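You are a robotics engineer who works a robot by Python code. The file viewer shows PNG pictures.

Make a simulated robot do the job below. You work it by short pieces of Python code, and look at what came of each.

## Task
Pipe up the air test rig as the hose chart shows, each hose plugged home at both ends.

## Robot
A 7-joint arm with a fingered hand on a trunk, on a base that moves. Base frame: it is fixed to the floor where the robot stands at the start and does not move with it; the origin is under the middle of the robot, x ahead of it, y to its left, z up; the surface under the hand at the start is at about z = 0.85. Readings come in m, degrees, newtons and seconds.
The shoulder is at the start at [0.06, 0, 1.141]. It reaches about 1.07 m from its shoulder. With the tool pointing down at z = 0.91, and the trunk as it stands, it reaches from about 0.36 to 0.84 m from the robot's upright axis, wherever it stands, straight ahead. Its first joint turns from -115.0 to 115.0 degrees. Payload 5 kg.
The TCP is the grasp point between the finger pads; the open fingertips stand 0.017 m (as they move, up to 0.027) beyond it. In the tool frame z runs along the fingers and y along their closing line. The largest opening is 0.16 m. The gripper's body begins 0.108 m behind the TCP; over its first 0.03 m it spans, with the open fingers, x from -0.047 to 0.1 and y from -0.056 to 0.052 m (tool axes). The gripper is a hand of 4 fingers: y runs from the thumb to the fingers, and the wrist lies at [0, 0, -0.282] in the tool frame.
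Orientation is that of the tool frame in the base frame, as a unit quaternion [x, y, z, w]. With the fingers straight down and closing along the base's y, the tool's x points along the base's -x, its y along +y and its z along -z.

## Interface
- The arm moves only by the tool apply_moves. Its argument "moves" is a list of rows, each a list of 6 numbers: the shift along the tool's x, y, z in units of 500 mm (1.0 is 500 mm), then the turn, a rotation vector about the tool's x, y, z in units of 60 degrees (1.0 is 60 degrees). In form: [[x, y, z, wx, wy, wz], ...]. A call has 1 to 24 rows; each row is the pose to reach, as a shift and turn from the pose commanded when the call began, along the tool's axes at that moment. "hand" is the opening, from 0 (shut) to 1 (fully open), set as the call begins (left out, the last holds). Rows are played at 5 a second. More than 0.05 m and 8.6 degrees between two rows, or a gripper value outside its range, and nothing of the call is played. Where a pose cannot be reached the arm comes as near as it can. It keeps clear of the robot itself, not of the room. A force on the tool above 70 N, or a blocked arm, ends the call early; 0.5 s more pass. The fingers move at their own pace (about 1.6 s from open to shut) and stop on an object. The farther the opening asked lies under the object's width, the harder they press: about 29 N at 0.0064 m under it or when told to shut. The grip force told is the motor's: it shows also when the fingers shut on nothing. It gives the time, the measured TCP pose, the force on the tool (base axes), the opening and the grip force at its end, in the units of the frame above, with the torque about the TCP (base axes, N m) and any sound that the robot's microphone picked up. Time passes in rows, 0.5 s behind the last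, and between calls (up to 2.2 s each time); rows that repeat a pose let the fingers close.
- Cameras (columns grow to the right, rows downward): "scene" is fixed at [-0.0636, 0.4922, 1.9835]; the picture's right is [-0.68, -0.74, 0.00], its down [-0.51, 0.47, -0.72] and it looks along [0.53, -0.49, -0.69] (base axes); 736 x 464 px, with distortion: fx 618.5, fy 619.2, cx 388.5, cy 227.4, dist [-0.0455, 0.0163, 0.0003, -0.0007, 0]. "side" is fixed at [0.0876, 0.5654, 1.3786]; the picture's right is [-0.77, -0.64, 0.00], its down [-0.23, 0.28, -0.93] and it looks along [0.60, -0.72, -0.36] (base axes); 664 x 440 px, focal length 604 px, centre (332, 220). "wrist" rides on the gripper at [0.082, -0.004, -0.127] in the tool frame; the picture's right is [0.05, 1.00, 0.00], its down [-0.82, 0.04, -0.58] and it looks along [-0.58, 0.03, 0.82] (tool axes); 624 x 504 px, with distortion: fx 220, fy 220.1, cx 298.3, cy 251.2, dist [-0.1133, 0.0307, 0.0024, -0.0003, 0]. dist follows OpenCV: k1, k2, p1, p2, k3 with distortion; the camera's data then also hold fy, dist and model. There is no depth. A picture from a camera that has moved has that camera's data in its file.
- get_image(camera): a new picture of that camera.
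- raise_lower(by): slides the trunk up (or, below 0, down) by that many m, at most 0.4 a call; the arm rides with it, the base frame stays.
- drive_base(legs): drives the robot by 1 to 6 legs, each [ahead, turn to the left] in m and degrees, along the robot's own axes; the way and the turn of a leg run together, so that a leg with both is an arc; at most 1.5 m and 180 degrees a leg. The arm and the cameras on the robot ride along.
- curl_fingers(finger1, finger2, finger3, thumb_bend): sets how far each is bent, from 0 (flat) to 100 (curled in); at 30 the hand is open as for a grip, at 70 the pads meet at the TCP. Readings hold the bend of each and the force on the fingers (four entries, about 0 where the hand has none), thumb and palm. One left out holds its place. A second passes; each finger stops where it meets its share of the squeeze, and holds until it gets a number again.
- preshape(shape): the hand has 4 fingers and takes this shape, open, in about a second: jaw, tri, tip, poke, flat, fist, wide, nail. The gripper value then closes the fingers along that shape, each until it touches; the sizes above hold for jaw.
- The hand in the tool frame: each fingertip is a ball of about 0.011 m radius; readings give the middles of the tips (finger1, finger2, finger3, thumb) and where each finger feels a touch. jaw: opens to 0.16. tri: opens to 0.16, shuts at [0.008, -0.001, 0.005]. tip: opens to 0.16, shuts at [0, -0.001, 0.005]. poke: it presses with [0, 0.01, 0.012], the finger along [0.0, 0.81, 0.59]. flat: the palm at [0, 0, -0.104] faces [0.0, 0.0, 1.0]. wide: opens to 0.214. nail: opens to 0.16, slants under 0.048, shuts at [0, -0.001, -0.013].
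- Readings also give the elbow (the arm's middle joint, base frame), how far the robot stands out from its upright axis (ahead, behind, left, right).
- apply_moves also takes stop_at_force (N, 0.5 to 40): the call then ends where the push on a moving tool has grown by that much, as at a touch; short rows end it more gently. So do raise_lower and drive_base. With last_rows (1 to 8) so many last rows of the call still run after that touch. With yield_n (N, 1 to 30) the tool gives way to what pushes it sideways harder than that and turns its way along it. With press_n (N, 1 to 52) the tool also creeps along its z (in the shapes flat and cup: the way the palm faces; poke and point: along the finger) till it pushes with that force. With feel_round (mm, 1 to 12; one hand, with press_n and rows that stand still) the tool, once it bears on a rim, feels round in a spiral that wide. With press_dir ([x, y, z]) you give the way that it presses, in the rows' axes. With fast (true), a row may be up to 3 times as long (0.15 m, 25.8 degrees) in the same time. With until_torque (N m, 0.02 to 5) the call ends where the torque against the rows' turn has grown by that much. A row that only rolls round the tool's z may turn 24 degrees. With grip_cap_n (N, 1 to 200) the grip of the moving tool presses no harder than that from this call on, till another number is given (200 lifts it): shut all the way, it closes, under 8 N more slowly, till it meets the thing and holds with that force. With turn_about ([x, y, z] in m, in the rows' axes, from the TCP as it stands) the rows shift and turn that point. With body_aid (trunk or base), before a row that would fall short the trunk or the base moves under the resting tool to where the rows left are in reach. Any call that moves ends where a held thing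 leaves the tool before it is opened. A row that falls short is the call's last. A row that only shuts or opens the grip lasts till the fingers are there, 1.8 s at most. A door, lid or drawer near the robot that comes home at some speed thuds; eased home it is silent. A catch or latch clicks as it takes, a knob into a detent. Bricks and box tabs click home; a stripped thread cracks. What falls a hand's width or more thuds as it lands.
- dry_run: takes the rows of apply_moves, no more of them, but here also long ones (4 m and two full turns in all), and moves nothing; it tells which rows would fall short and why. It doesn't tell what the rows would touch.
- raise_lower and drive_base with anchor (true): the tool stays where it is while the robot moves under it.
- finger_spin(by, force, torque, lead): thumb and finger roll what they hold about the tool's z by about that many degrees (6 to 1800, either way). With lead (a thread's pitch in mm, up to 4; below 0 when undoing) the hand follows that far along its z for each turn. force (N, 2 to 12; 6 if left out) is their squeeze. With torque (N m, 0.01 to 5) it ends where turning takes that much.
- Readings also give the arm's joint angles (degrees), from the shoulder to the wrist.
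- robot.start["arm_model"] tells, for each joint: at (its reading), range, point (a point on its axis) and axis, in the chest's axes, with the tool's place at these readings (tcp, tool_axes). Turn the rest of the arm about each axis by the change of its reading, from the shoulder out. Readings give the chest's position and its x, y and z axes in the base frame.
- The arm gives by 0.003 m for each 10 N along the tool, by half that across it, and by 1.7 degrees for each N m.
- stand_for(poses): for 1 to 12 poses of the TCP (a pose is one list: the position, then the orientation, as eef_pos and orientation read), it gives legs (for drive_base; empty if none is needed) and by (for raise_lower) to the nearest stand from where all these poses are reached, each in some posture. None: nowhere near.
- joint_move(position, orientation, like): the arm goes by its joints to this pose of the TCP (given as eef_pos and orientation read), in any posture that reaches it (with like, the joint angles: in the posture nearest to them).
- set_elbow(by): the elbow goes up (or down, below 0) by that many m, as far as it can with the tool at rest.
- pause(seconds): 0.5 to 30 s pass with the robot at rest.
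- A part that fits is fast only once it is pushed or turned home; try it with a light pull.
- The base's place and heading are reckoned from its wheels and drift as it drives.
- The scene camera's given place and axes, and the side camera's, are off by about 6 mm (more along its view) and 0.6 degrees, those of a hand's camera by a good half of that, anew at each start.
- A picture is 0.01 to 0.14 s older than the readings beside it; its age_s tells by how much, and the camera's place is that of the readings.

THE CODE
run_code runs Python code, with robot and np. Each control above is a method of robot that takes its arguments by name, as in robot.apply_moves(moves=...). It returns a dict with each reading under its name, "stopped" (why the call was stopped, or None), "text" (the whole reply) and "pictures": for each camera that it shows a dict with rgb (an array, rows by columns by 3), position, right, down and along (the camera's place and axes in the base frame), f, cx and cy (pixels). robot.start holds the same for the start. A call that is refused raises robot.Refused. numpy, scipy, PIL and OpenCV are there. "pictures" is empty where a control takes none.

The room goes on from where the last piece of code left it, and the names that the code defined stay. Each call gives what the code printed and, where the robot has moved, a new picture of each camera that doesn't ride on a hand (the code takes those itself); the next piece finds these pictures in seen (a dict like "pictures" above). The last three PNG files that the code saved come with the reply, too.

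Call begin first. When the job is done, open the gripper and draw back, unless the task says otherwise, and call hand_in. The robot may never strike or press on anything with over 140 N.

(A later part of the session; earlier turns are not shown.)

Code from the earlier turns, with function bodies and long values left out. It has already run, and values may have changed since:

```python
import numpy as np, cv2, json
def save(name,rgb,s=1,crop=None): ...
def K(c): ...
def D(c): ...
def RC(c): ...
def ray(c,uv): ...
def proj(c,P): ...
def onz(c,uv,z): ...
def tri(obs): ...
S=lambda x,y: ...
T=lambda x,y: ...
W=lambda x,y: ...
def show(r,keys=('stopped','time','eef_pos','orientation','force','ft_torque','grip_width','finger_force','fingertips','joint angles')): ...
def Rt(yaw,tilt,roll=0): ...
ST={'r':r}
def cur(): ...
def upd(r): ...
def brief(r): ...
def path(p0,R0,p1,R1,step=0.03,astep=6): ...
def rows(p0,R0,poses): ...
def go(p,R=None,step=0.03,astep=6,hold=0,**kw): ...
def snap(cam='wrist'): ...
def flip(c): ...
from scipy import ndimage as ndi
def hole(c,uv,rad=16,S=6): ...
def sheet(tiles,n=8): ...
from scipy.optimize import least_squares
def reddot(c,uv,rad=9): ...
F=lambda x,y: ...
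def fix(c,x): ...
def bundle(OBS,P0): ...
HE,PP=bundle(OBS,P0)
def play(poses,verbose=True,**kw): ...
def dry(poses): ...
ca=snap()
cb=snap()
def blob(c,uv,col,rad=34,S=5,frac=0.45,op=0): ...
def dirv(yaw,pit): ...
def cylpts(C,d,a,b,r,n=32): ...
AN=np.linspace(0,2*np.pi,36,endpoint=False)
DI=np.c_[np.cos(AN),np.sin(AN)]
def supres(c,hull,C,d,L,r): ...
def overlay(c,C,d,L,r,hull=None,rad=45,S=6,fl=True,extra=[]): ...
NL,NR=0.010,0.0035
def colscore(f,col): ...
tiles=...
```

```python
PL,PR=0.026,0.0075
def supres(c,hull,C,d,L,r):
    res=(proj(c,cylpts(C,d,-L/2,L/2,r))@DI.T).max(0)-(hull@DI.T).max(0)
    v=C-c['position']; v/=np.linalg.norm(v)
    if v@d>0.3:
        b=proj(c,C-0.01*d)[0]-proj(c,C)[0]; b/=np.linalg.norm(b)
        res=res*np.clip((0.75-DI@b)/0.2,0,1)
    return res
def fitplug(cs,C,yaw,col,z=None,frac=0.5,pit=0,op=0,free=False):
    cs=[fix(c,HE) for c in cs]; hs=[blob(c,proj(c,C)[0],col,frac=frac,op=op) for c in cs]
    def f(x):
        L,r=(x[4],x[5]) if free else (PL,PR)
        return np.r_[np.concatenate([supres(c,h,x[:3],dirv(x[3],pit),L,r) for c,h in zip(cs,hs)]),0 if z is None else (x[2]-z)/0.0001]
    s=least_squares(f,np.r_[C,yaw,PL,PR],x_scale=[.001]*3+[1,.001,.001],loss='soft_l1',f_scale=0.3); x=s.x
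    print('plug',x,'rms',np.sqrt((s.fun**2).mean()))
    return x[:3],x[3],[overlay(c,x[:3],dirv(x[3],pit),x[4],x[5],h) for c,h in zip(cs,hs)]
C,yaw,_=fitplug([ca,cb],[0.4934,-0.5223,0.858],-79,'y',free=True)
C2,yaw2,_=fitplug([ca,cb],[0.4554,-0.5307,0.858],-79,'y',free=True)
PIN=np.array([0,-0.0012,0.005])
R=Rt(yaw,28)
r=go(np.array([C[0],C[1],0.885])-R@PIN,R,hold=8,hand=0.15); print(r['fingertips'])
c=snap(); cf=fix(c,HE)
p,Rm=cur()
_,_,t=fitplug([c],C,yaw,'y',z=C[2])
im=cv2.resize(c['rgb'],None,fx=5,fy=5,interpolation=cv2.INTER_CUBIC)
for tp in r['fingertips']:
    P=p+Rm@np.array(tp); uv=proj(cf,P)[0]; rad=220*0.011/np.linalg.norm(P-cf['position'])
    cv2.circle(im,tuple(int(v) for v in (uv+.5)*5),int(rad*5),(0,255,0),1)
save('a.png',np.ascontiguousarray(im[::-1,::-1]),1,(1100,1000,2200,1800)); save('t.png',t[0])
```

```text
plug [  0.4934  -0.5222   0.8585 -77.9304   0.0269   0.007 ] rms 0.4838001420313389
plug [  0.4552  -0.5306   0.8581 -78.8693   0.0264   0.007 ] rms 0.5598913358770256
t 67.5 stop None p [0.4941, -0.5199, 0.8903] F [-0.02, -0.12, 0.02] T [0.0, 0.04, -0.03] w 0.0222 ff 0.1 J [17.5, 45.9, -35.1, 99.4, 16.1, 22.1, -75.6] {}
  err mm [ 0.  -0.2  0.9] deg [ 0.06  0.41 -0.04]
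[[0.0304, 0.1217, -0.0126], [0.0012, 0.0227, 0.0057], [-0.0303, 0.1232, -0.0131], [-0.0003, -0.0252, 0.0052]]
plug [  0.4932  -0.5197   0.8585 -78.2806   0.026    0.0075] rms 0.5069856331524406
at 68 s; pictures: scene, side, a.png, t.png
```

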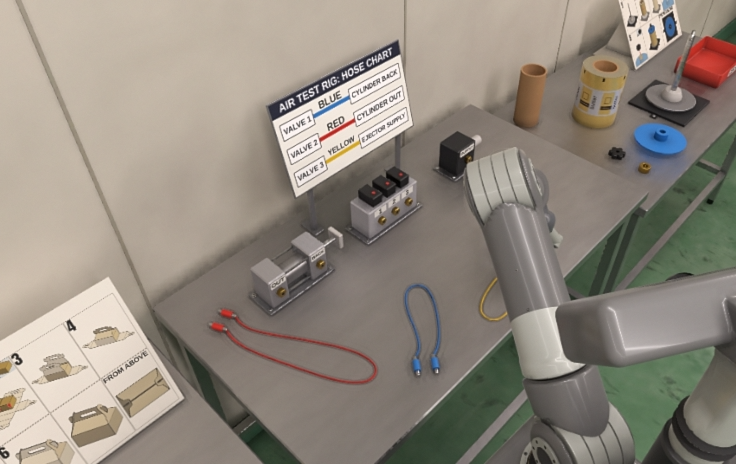

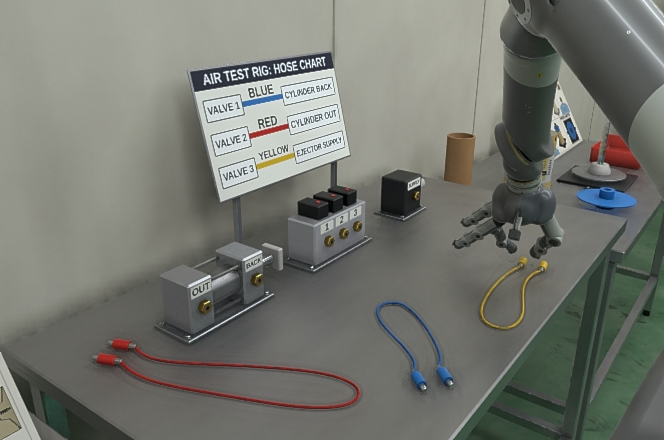

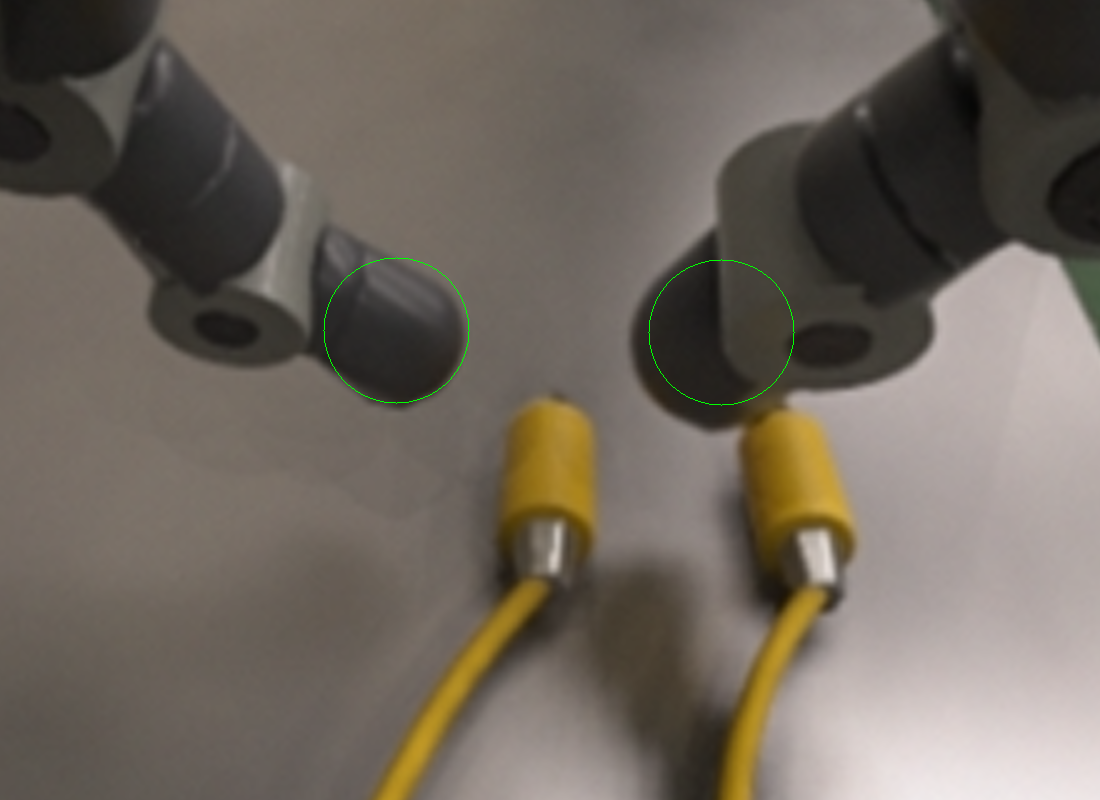

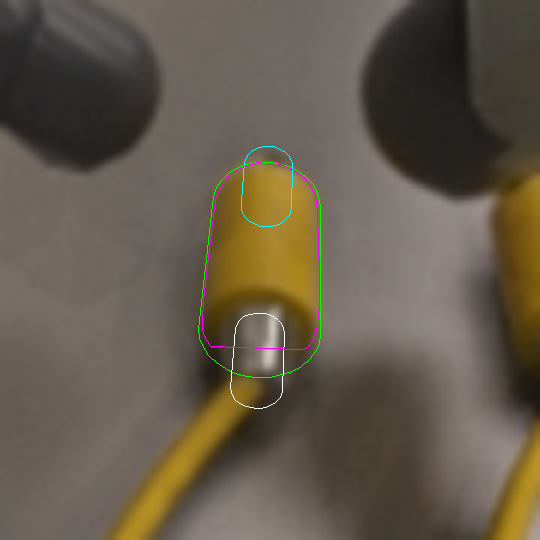

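```python
PR=0.007
R=Rt(-78.3,27)
G=np.array([0.4933,-0.5215,0.872])+R[:,1]*0.0015
go(G-R@PIN,R,hold=1)
r=go(G-R@PIN-[0,0,0.014],R,step=0.002,stop_at_force=3)
c=snap(); save('a.png',flip(c),5,(220,200,440,360))
```

```text
t 68.4 stop None p [0.4946, -0.5184, 0.8772] F [0.6, -0.3, 0.4] T [0.04, 0.01, 0.0] w 0.0222 ff 0.0 J [17.8, 47.3, -34.8, 98.8, 17.8, 22.2, -76.2] {}
  err mm [-0.9  0.3  0.7] deg [-0.15  0.27 -0.08]
!! e 0.007763076414922498 0.3215332147082061 time: 70.0
eef_pos: [0.4955, -0.5182, 0.8702]
orientation: [0.614, 0.754, -0.15, 0.18]
force: [-0.5, 0.3, 0.5]
ft_torque: [0.01, 0.01, -0.02]
grip_width: 0.0221
finger_force: 0.1
shape: tip
bend: [3.0, 64.0, 2.0, 64.0]
finger forces: [0.0, 0.1, 0.0, 0.0, 0.7, 0.1]
fingertips: [[0.0303, 0.1217, -0.0127], [0.0012, 0.0227, 0.0057], [-0.0303, 0.1232, -0.0131], [0.0005, -0.0248, 0.0035]]
touch: [-, -, -, [0.0076, -0.0275, 0.0188]]
joint angles: [18.2, 47.9, -34.3, 98.6, 18.1, 21.6, -76.0]
elbow: [0.3457, -0.1164, 1.3754]
joints allow a turn about the tool's z of: [300.0, -160.0]
trunk travel left (down, up): [-0.751, 0.239]
robot x, y, heading: [0.0009, -0.0001, 0.3]
stands out: [0.636, 0.302, 0.345, 0.545]
chest position: [-0.0007, -0.0012, 1.1419]
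chest axes: [[1.0, 0.0, 0.0], [0.0, 1.0, 0.0], [0.0, 0.0, 1.0]]
stopped in row 6: the force on the tool changed by as much as was asked; the commanded pose now lies on the row's line, as far along as the tool got
at 70 s; pictures: scene, side, a.png
```

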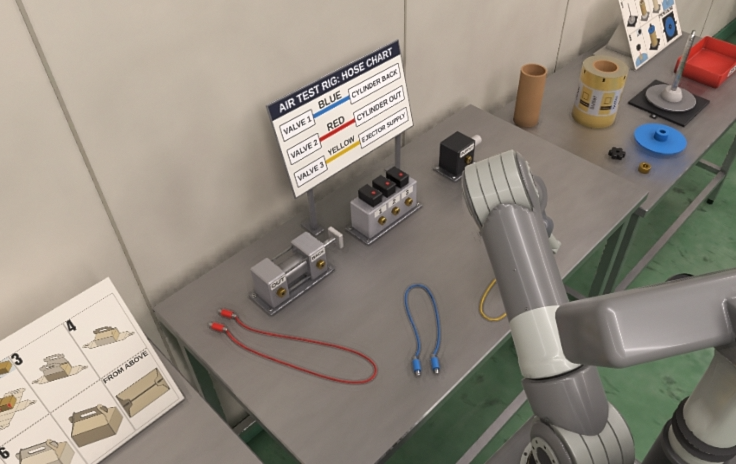

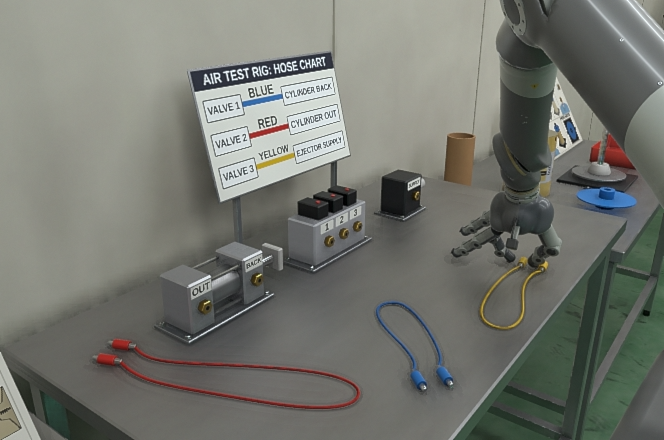

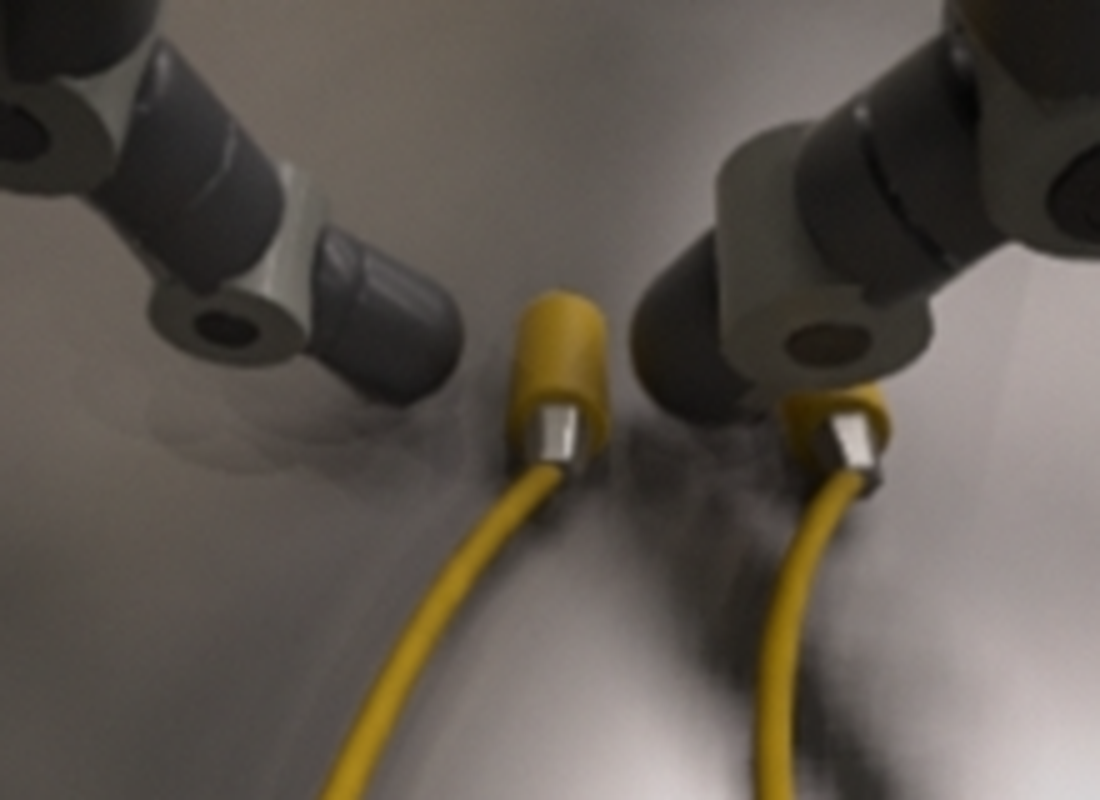

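```python
def fing(r): print('tips',r['fingertips'][1],r['fingertips'][3],'ff',r['finger forces'],'touch',r.get('touch'))
r=go(ST['cmd'][0],hold=6,hand=0.0,grip_cap_n=12); fing(r)
c=snap(); save('a.png',flip(c),5,(220,200,440,360))
```

```text
t 72.2 stop None p [0.4954, -0.5182, 0.8705] F [-0.22, 0.08, 1.0] T [-0.02, 0.0, -0.02] w 0.0043 ff 5.3 J [18.2, 47.9, -34.3, 98.7, 18.1, 21.5, -76.0] {}
  err mm [-0.1  0.   0.3] deg [0. 0. 0.]
tips [0.0003, 0.0125, 0.0066] [0.0, -0.0161, 0.0046] ff [0.0, 4.9, 0.1, 0.0, 5.3, 0.0] touch [None, [0.0023, 0.0064, 0.0099], None, [0.0029, -0.007, 0.0104]]
at 72 s; pictures: scene, side, a.png
```

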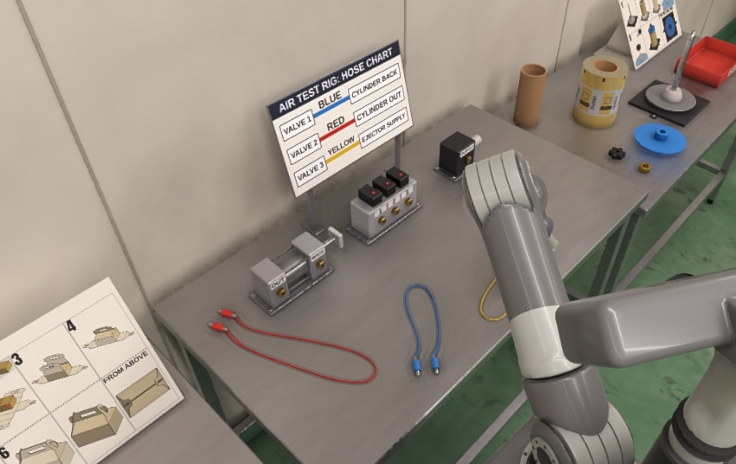

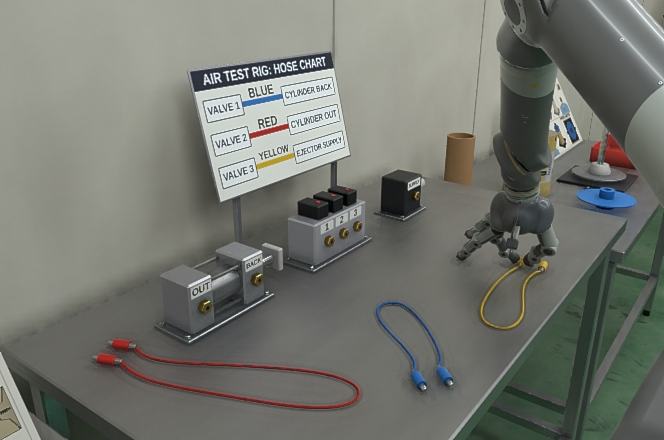

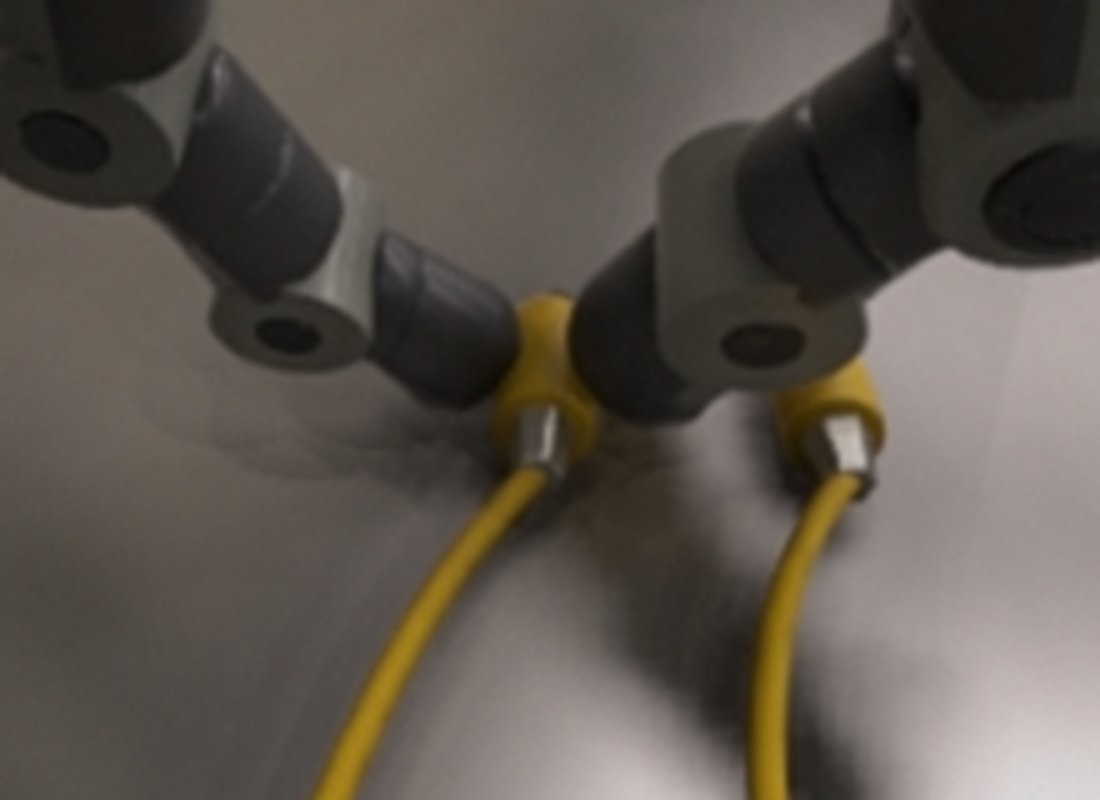

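```python
r=go(ST['cmd'][0],hold=6); fing(r)
r=go(ST['cmd'][0]+[0,0,0.012],step=0.003,hold=4); fing(r)
c=snap(); save('a.png',flip(c),5,(220,200,440,360))
```

```text
t 73.7 stop None p [0.4954, -0.5182, 0.8705] F [-0.37, -0.03, 1.32] T [0.01, 0.0, 0.02] w 0.0043 ff 5.3 J [18.2, 47.9, -34.3, 98.7, 18.1, 21.5, -76.0] {}
  err mm [-0.1  0.   0.3] deg [0. 0. 0.]
tips [0.0003, 0.0125, 0.0066] [0.0, -0.0161, 0.0046] ff [0.0, 5.0, 0.0, 0.0, 5.2, 0.0] touch [None, [0.0027, 0.0058, 0.0099], None, [0.003, -0.0069, 0.01]]
!! e 0.0024103941586387733 0.23503470865849416 time: 75.3
eef_pos: [0.4959, -0.5176, 0.8799]
orientation: [0.615, 0.752, -0.15, 0.18]
force: [-0.3, -0.7, 0.3]
ft_torque: [-0.01, 0.01, 0.01]
grip_width: 0.0
finger_force: 10.5
shape: tip
bend: [17.0, 71.0, 14.0, 71.0]
finger forces: [0.0, 0.0, 0.1, 0.0, 0.0, 0.0]
fingertips: [[0.0303, 0.1069, -0.0022], [0.0002, 0.007, 0.0056], [-0.0306, 0.109, -0.0026], [-0.0002, -0.0115, 0.0036]]
joint angles: [17.8, 47.0, -34.9, 98.7, 17.3, 22.6, -76.1]
elbow: [0.3434, -0.1159, 1.3839]
joints allow a turn about the tool's z of: [300.0, -150.0]
trunk travel left (down, up): [-0.751, 0.239]
robot x, y, heading: [0.0009, -0.0001, 0.3]
stands out: [0.624, 0.302, 0.345, 0.542]
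chest position: [-0.0007, -0.0013, 1.1419]
chest axes: [[1.0, 0.0, 0.0], [0.0, 1.0, 0.0001], [0.0, -0.0001, 1.0]]
stopped in row 6: the held thing left the tool; the commanded pose is now the measured one
tips [0.0002, 0.007, 0.0056] [-0.0002, -0.0115, 0.0036] ff [0.0, 0.0, 0.1, 0.0, 0.0, 0.0] touch None
at 75 s; pictures: scene, side, a.png
```

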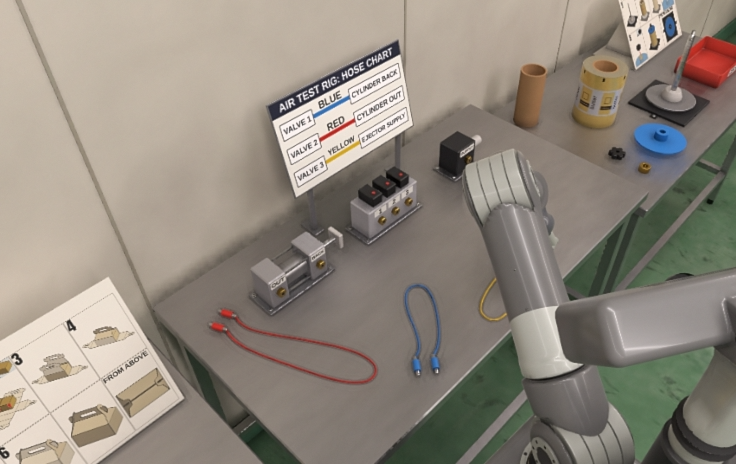

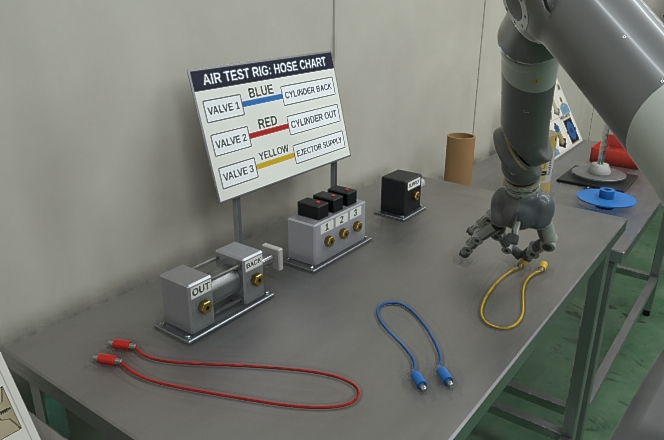

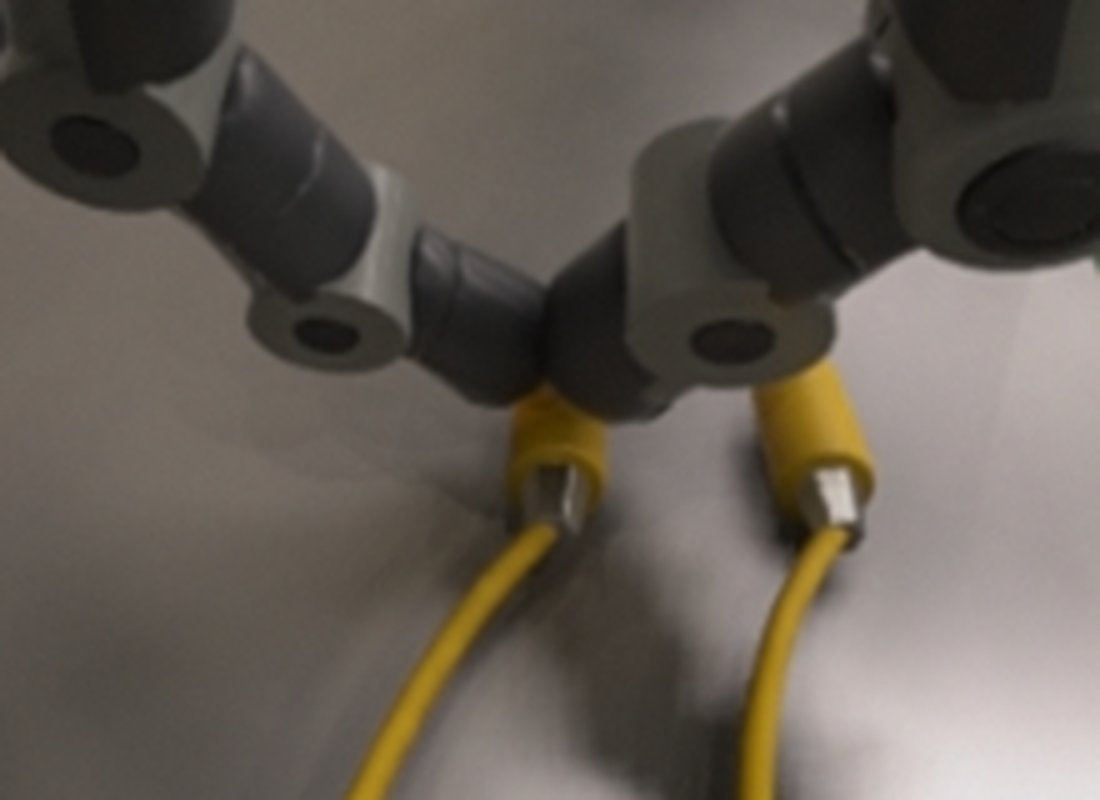

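```python
R=Rt(-78.3,20)
G=np.array([0.4940,-0.5215,0.885])
go(G-R@PIN,R,hold=8,hand=0.15)
go(G-R@PIN-[0,0,0.0175],R,step=0.004,hold=1)
r=go(ST['cmd'][0]+[0.05,0.005,0],step=0.006,hold=1)
r=go(ST['cmd'][0]+[-0.004,0,0.0],hold=1)
r=go(ST['cmd'][0]+[0,0,0.05],Rt(-78,0),hold=1)
r=upd(robot.preshape(shape='nail')); r=upd(robot.pause(seconds=1))
r=go(ST['cmd'][0],hold=10,hand=0.17); print(r['fingertips'])
c=snap(); save('a.png',flip(c),4,(170,130,480,380))
```

```text
t 77.4 stop None p [0.4945, -0.5205, 0.8894] F [0.04, 0.11, 0.09] T [0.0, 0.04, 0.02] w 0.0231 ff 0.0 J [23.1, 46.5, -32.0, 92.8, 13.7, 35.2, -82.1] {}
  err mm [-0.3 -0.9 -0.3] deg [0.11 0.04 0.16]
t 78.8 stop None p [0.4935, -0.5203, 0.8725] F [0.2, 1.2, 0.3] T [0.02, 0.0, -0.01] w 0.0232 ff 0.0 J [23.8, 48.0, -30.8, 92.8, 14.7, 33.2, -81.8] {}
  err mm [-1.3 -0.7  0.3] deg [0.11 0.04 0.16]
t 81.0 stop None p [0.5437, -0.5137, 0.8726] F [-1.0, 0.0, 0.3] T [-0.01, -0.02, 0.02] w 0.0231 ff 0.1 J [21.0, 52.1, -32.0, 85.2, 12.6, 38.5, -77.9] {}
  err mm [-1.1  0.9  0.4] deg [0.09 0.2  0.13]
t 81.6 stop None p [0.5395, -0.5142, 0.8719] F [-0.7, 0.4, 1.1] T [0.01, 0.02, 0.0] w 0.0231 ff 0.1 J [21.2, 51.6, -31.8, 86.1, 12.7, 37.9, -78.1] {}
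  err mm [-1.3  0.4 -0.3] deg [0.   0.13 0.23]
t 83.0 stop None p [0.5394, -0.5152, 0.9229] F [0.4, 1.0, 0.1] T [-0.02, 0.0, -0.01] w 0.0231 ff 0.1 J [33.4, 55.9, -26.6, 62.6, 1.6, 78.6, -93.5] {}
  err mm [-1.4 -0.6  0.7] deg [0.07 0.09 0.18]
t 89.6 stop None p [0.5393, -0.5155, 0.9229] F [0.03, 0.0, 0.04] T [0.02, -0.04, 0.03] w 0.0279 ff 0.0 J [33.4, 55.9, -26.6, 62.7, 1.6, 78.6, -93.5] {}
  err mm [-1.5 -0.9  0.7] deg [0.16 0.02 0.18]
[[0.03, 0.1249, -0.0149], [-0.0005, 0.0241, -0.0115], [-0.0298, 0.1246, -0.0152], [-0.0002, -0.0265, -0.0147]]
at 90 s; pictures: scene, side, a.png
```

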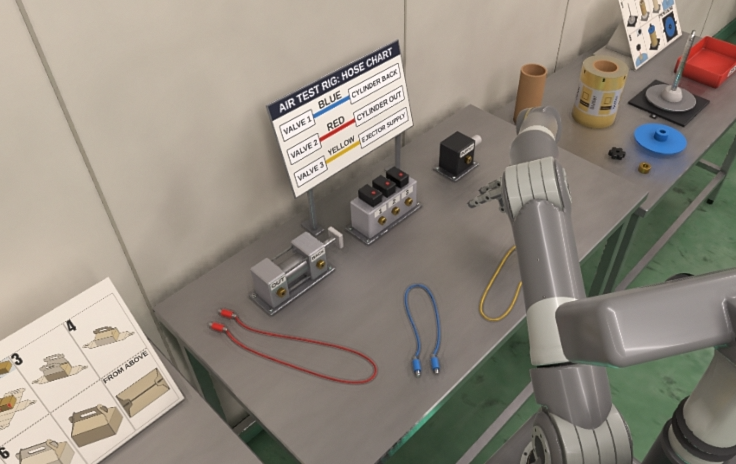

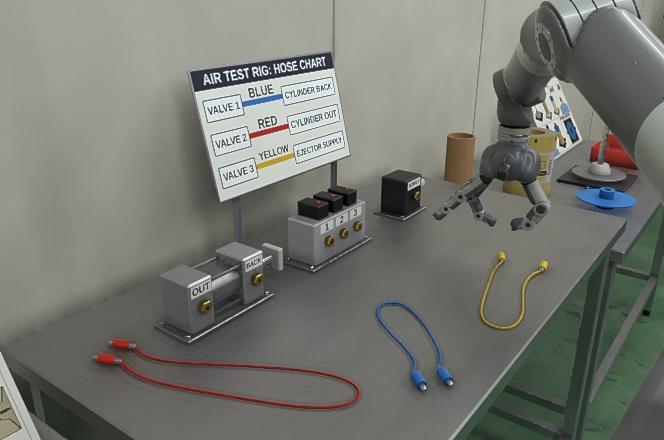

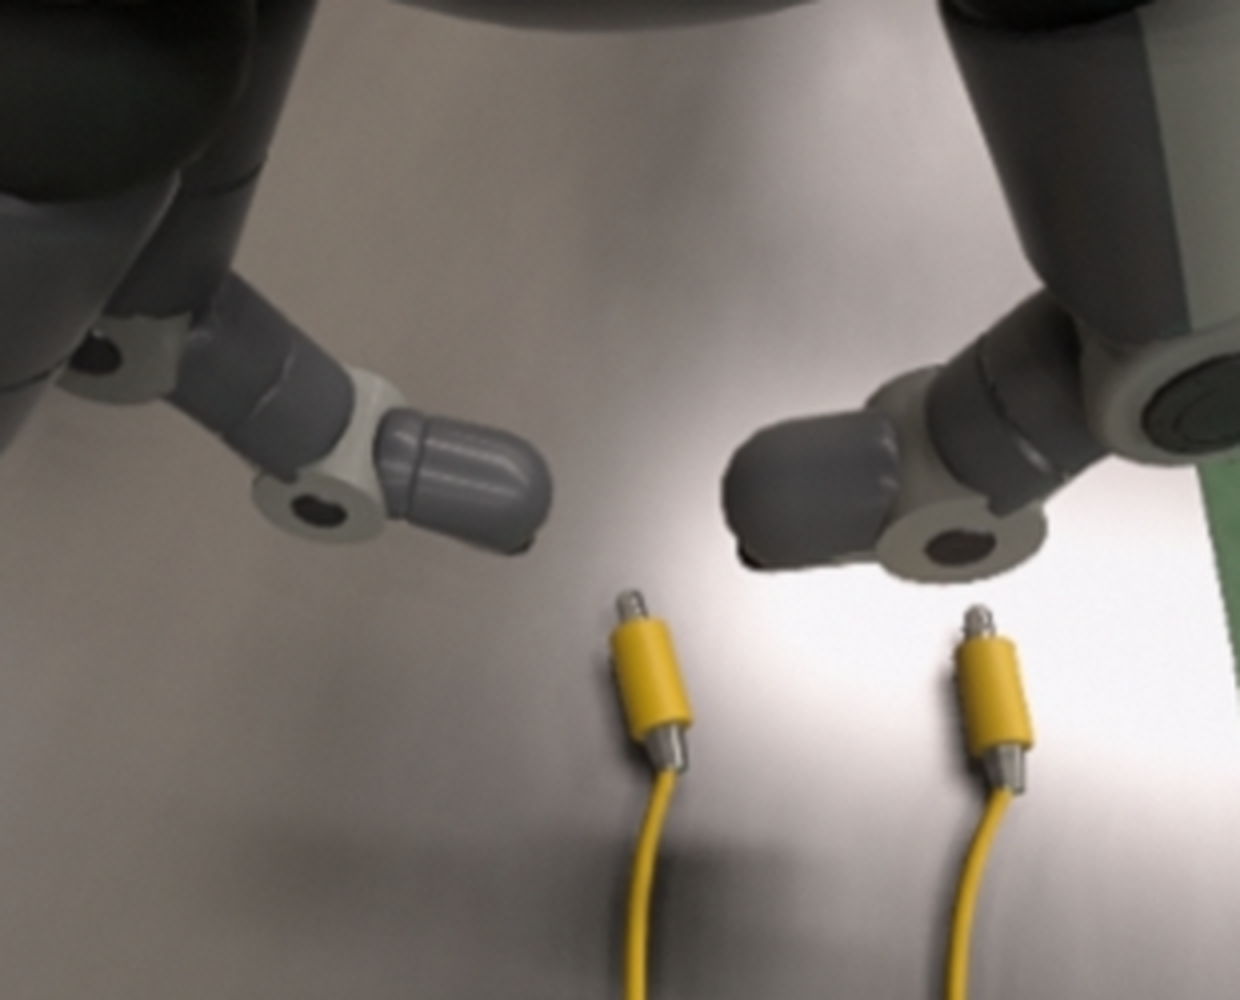

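```python
def pix(c,x,y,s,crop): return np.array([623-(crop[0]+(x+.5)/s-.5),503-(crop[1]+(y+.5)/s-.5)])
C=onz(fix(c,HE),pix(c,650,680,4,(170,130)),0.857)
C,yaw,t=fitplug([c],C,-65,'y',z=0.8575)
NP=np.array([0,-0.0012,-0.013])
R=Rt(yaw,5); d=dirv(yaw,0)
G=np.array([C[0],C[1],0.885])-0.002*d
r=go(G-R@NP,R,hold=3)
c=snap(); C,yaw,t2=fitplug([c],C,yaw,'y',z=0.8575)
R=Rt(yaw,5); d=dirv(yaw,0)
G=np.array([C[0],C[1],0.870])-0.002*d
r=go(G-R@NP,R,step=0.005,hold=1)
r=go(ST['cmd'][0],hold=6,press_n=3); fing(r)
c=snap(); save('a.png',flip(c),5,(200,170,450,360)); save('t.png',np.hstack(t+t2))
```

```text
plug [  0.5366  -0.5151   0.8575 -63.7315   0.026    0.007 ] rms 0.2625062682686908
t 90.9 stop None p [0.5377, -0.5151, 0.8723] F [0.32, -0.06, -0.25] T [0.04, -0.01, 0.01] w 0.0279 ff 0.0 J [32.8, 55.1, -23.6, 71.7, 5.7, 61.7, -102.2] {}
  err mm [ 0.4 -1.3  0.3] deg [0.07 0.1  0.07]
plug [  0.5356  -0.5151   0.8575 -62.6701   0.026    0.007 ] rms 0.1858360299687138
t 92.1 stop None p [0.5357, -0.5149, 0.8577] F [0.9, 0.1, 0.9] T [-0.02, 0.05, 0.02] w 0.0279 ff 0.1 J [33.3, 56.2, -22.9, 72.0, 6.2, 60.0, -102.8] {}
  err mm [-0.5 -1.1  0.7] deg [ 0.05  0.14 -0.07]
t 93.9 stop None p [0.5351, -0.5142, 0.8499] F [0.11, -0.11, -0.09] T [0.01, -0.03, -0.02] w 0.0279 ff 0.0 J [33.5, 57.0, -22.6, 71.7, 6.5, 59.3, -102.6] {}
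  err mm [-1.1 -0.4 -7.1] deg [-0.11  0.1  -0.07]
tips [-0.0005, 0.0241, -0.0115] [-0.0002, -0.0265, -0.0147] ff [0.0, 0.9, 0.0, 0.1, 0.0, 0.0] touch [None, [0.0068, 0.0177, -0.0017], None, None]
at 94 s; pictures: scene, side, a.png, t.png
```

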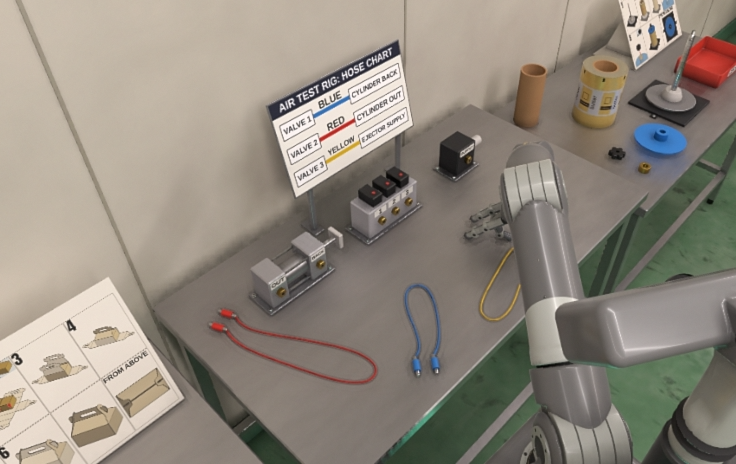

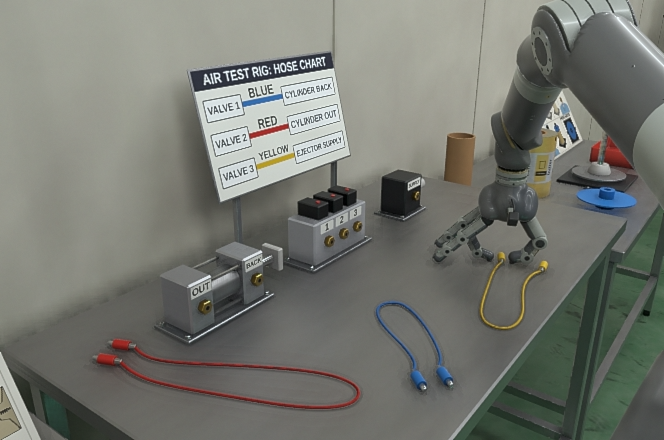

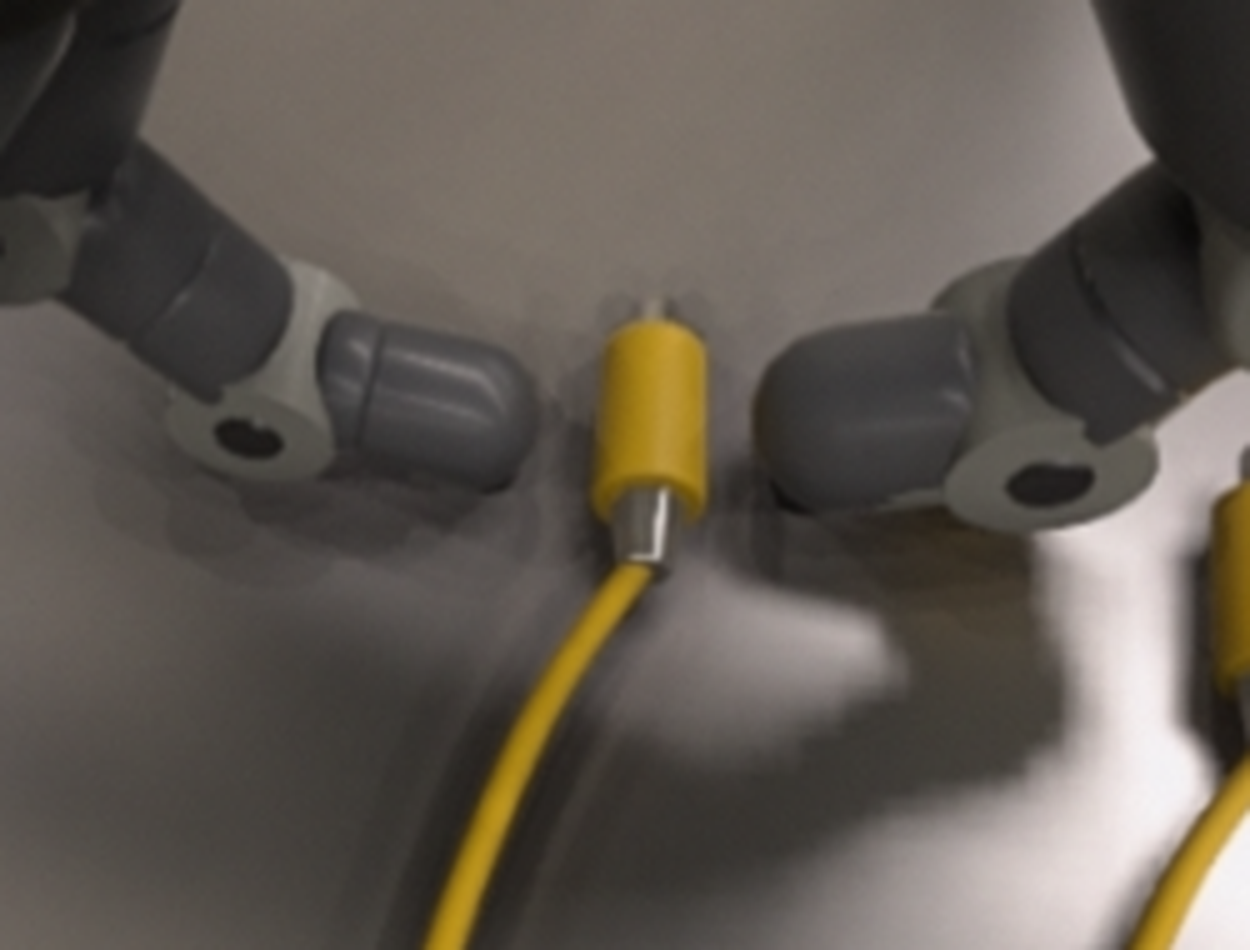

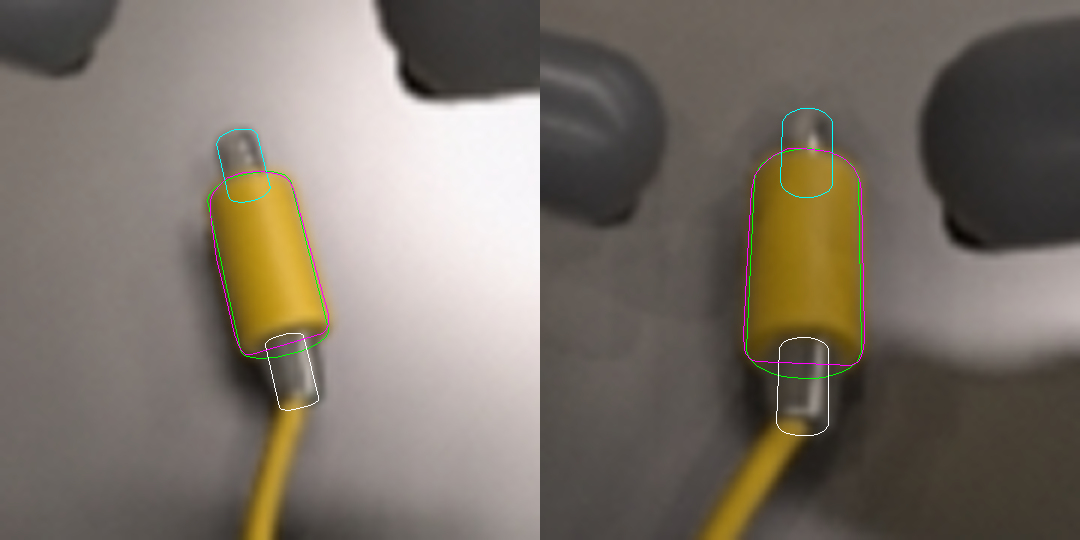

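```python
def still(n=4,**kw):
    r=upd(robot.apply_moves(moves=[[0]*6]*n,**kw)); brief(r); fing(r)
    if kw.get('press_n') or r['stopped']: ST['cmd']=cur()
    return r
r=still(4,press_n=3)
r=still(8,press_n=3,hand=0.0,grip_cap_n=5); print(r['text'])
c1=snap()
r=go(ST['cmd'][0]+[0,0,0.016],step=0.004,hold=3); fing(r)
c2=snap(); save('a.png',np.hstack([flip(c1)[190:340,240:420],flip(c2)[190:340,240:420]]),4)
```

```text
t 94.9 stop None p [0.5352, -0.5139, 0.8498] F [0.12, 0.5, 3.11] T [0.04, -0.03, 0.0] w 0.0275 ff 0.1 J [33.6, 56.9, -22.5, 71.9, 6.6, 59.1, -102.6] {}
tips [-0.0005, 0.0241, -0.0115] [-0.0002, -0.0265, -0.0147] ff [0.0, 2.7, 0.1, 0.0, 0.0, 0.0] touch [None, [0.005, 0.0166, -0.001], None, None]
t 97.0 stop None p [0.5368, -0.5136, 0.8502] F [1.01, 0.56, 3.33] T [0.3, -0.61, 0.02] w 0.0105 ff 5.0 J [34.3, 56.6, -21.8, 72.0, 7.3, 58.9, -103.3] {}
tips [-0.0002, 0.0134, -0.0117] [-0.0002, -0.0191, -0.0142] ff [3.0, 3.5, 2.9, 0.1, 3.6, 0.0] touch [[0.0308, 0.1183, -0.0002], [0.0004, 0.006, -0.0089], [-0.0297, 0.1103, 0.0047], [-0.0004, -0.0087, -0.0108]]
time: 97.0
eef_pos: [0.5368, -0.5136, 0.8502]
orientation: [0.52, 0.853, -0.016, 0.042]
force: [2.7, 1.8, 5.9]
mean force: [1.01, 0.56, 3.33]
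ft_torque: [0.3, -0.61, 0.02]
grip_width: 0.0105
finger_force: 5.0
shape: nail
bend: [8.0, 73.0, 14.0, 57.0]
finger forces: [3.0, 3.5, 2.9, 0.1, 3.6, 0.0]
fingertips: [[0.0304, 0.1179, -0.0093], [-0.0002, 0.0134, -0.0117], [-0.0301, 0.1097, -0.0045], [-0.0002, -0.0191, -0.0142]]
touch: [[0.0308, 0.1183, -0.0002], [0.0004, 0.006, -0.0089], [-0.0297, 0.1103, 0.0047], [-0.0004, -0.0087, -0.0108]]
joint angles: [34.3, 56.6, -21.8, 72.0, 7.3, 58.9, -103.3]
elbow: [0.3364, -0.2047, 1.3237]
joints allow a turn about the tool's z of: [320.0, -100.0]
trunk travel left (down, up): [-0.751, 0.239]
robot x, y, heading: [0.0009, -0.0001, 0.3]
stands out: [0.667, 0.302, 0.345, 0.565]
chest position: [-0.0003, -0.0, 1.1412]
chest axes: [[1.0, 0.0002, 0.0001], [-0.0002, 1.0, -0.0002], [-0.0001, 0.0002, 1.0]]
t 98.7 stop None p [0.5354, -0.5152, 0.8636] F [-0.03, 0.15, 0.05] T [-0.02, 0.0, 0.02] w 0.0104 ff 5.7 J [33.6, 55.6, -22.6, 71.9, 5.7, 60.6, -103.0] {}
  err mm [-1.4 -1.6 -2.6] deg [-0.29  0.85  0.12]
tips [-0.0002, 0.0134, -0.0117] [-0.0002, -0.0191, -0.0142] ff [0.2, 3.6, 0.0, 0.0, 3.5, 0.0] touch [None, [0.0007, 0.0061, -0.0092], None, [0.0003, -0.0087, -0.0117]]
at 99 s; pictures: scene, side, a.png
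```

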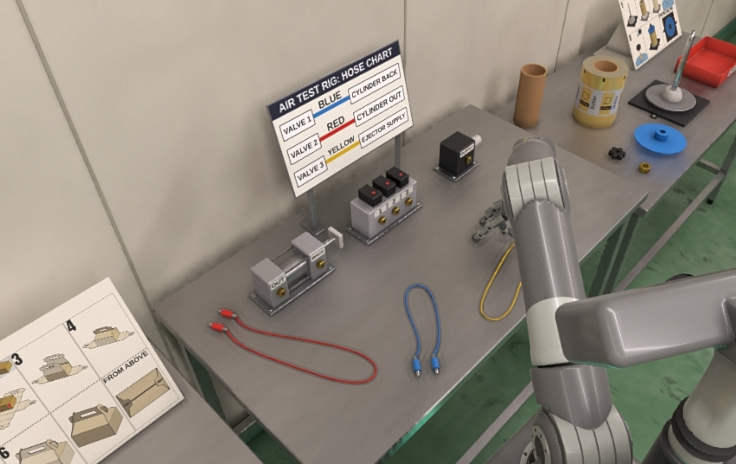

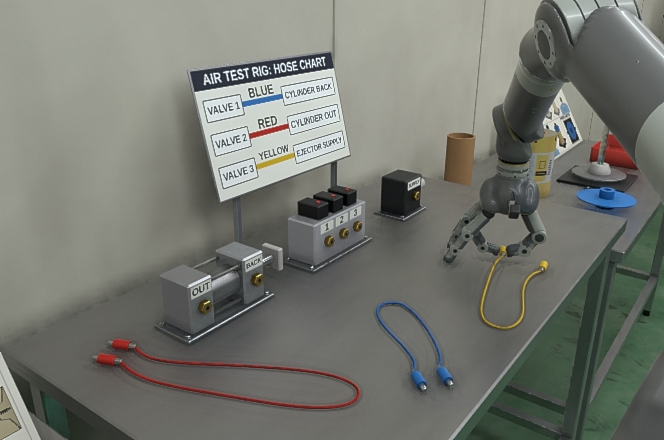

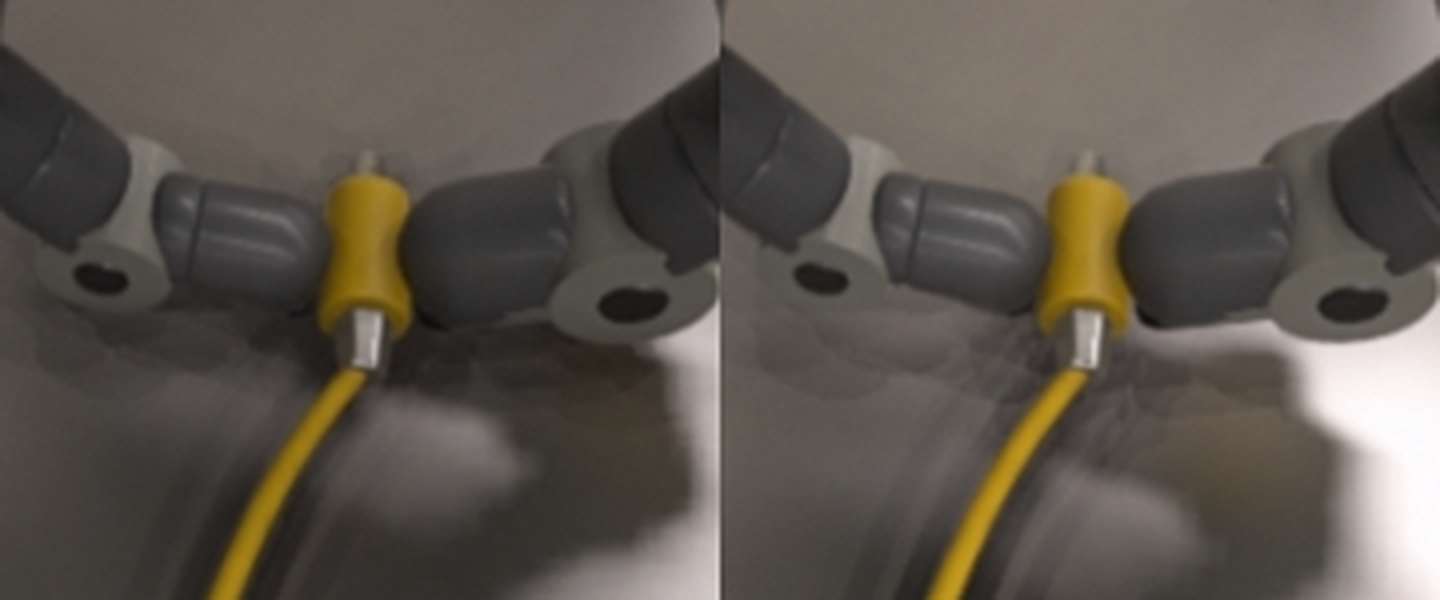

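```python
def full(r): print('bend',r['bend'],'tips',r['fingertips'],'\n  ff',r['finger forces'],'touch',r.get('touch'))
full(r)
r=go(ST['cmd'][0]+[0,0,0.03],step=0.006,hold=2); full(r)
r=still(6,grip_cap_n=12); full(r)
r=still(6,grip_cap_n=25); full(r)
c2=snap(); s=snap('side'); save('a.png',flip(c2),3,(100,120,500,380)); save('b.png',s['rgb'],5,(410,130,600,290))
```

```text
bend [19.0, 73.0, 23.0, 57.0] tips [[0.0301, 0.1028, 0.0007], [-0.0002, 0.0134, -0.0117], [-0.0301, 0.1006, 0.0022], [-0.0002, -0.0191, -0.0142]] 
  ff [0.2, 3.6, 0.0, 0.0, 3.5, 0.0] touch [None, [0.0007, 0.0061, -0.0092], None, [0.0003, -0.0087, -0.0117]]
t 100.4 stop None p [0.5357, -0.5146, 0.8937] F [0.2, 0.2, -0.2] T [0.0, -0.02, -0.01] w 0.0104 ff 5.2 J [33.3, 53.3, -23.1, 71.5, 3.8, 63.7, -103.4] {}
  err mm [-1.1 -1.  -2.5] deg [-0.29  0.85  0.12]
bend [19.0, 73.0, 23.0, 57.0] tips [[0.0301, 0.1028, 0.0007], [-0.0002, 0.0134, -0.0117], [-0.0301, 0.1006, 0.0022], [-0.0002, -0.0191, -0.0142]] 
  ff [0.0, 3.5, 0.0, 0.1, 3.6, 0.0] touch [None, [-0.0001, 0.0065, -0.0097], None, [0.0, -0.0094, -0.0107]]
t 101.7 stop None p [0.5357, -0.5146, 0.8935] F [0.02, -0.12, -0.05] T [0.0, 0.0, 0.03] w 0.008 ff 11.9 J [33.3, 53.3, -23.1, 71.5, 3.8, 63.7, -103.4] {}
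tips [0.0003, 0.0126, -0.0121] [0.0, -0.0176, -0.0139] ff [0.1, 9.5, 0.0, 0.1, 9.2, 0.0] touch [None, [0.0002, 0.0066, -0.0106], None, [0.0, -0.0089, -0.0098]]
bend [26.0, 73.0, 27.0, 58.0] tips [[0.0303, 0.0945, 0.0033], [0.0003, 0.0126, -0.0121], [-0.0308, 0.0953, 0.0032], [0.0, -0.0176, -0.0139]] 
  ff [0.1, 9.5, 0.0, 0.1, 9.2, 0.0] touch [None, [0.0002, 0.0066, -0.0106], None, [0.0, -0.0089, -0.0098]]
t 103.0 stop None p [0.5357, -0.5146, 0.8935] F [0.06, 0.07, -0.31] T [0.0, -0.03, 0.01] w 0.0063 ff 24.8 J [33.3, 53.3, -23.1, 71.5, 3.8, 63.7, -103.4] {}
tips [0.0003, 0.0126, -0.0121] [0.0002, -0.0172, -0.014] ff [0.0, 21.0, 0.0, 0.0, 20.5, 0.0] touch [None, [0.0, 0.0061, -0.0099], None, [-0.0006, -0.0078, -0.011]]
bend [27.0, 74.0, 27.0, 59.0] tips [[0.0303, 0.0945, 0.0033], [0.0003, 0.0126, -0.0121], [-0.0302, 0.0938, 0.0046], [0.0002, -0.0172, -0.014]] 
  ff [0.0, 21.0, 0.0, 0.0, 20.5, 0.0] touch [None, [0.0, 0.0061, -0.0099], None, [-0.0006, -0.0078, -0.011]]
at 103 s; pictures: scene, side, a.png, b.png
```

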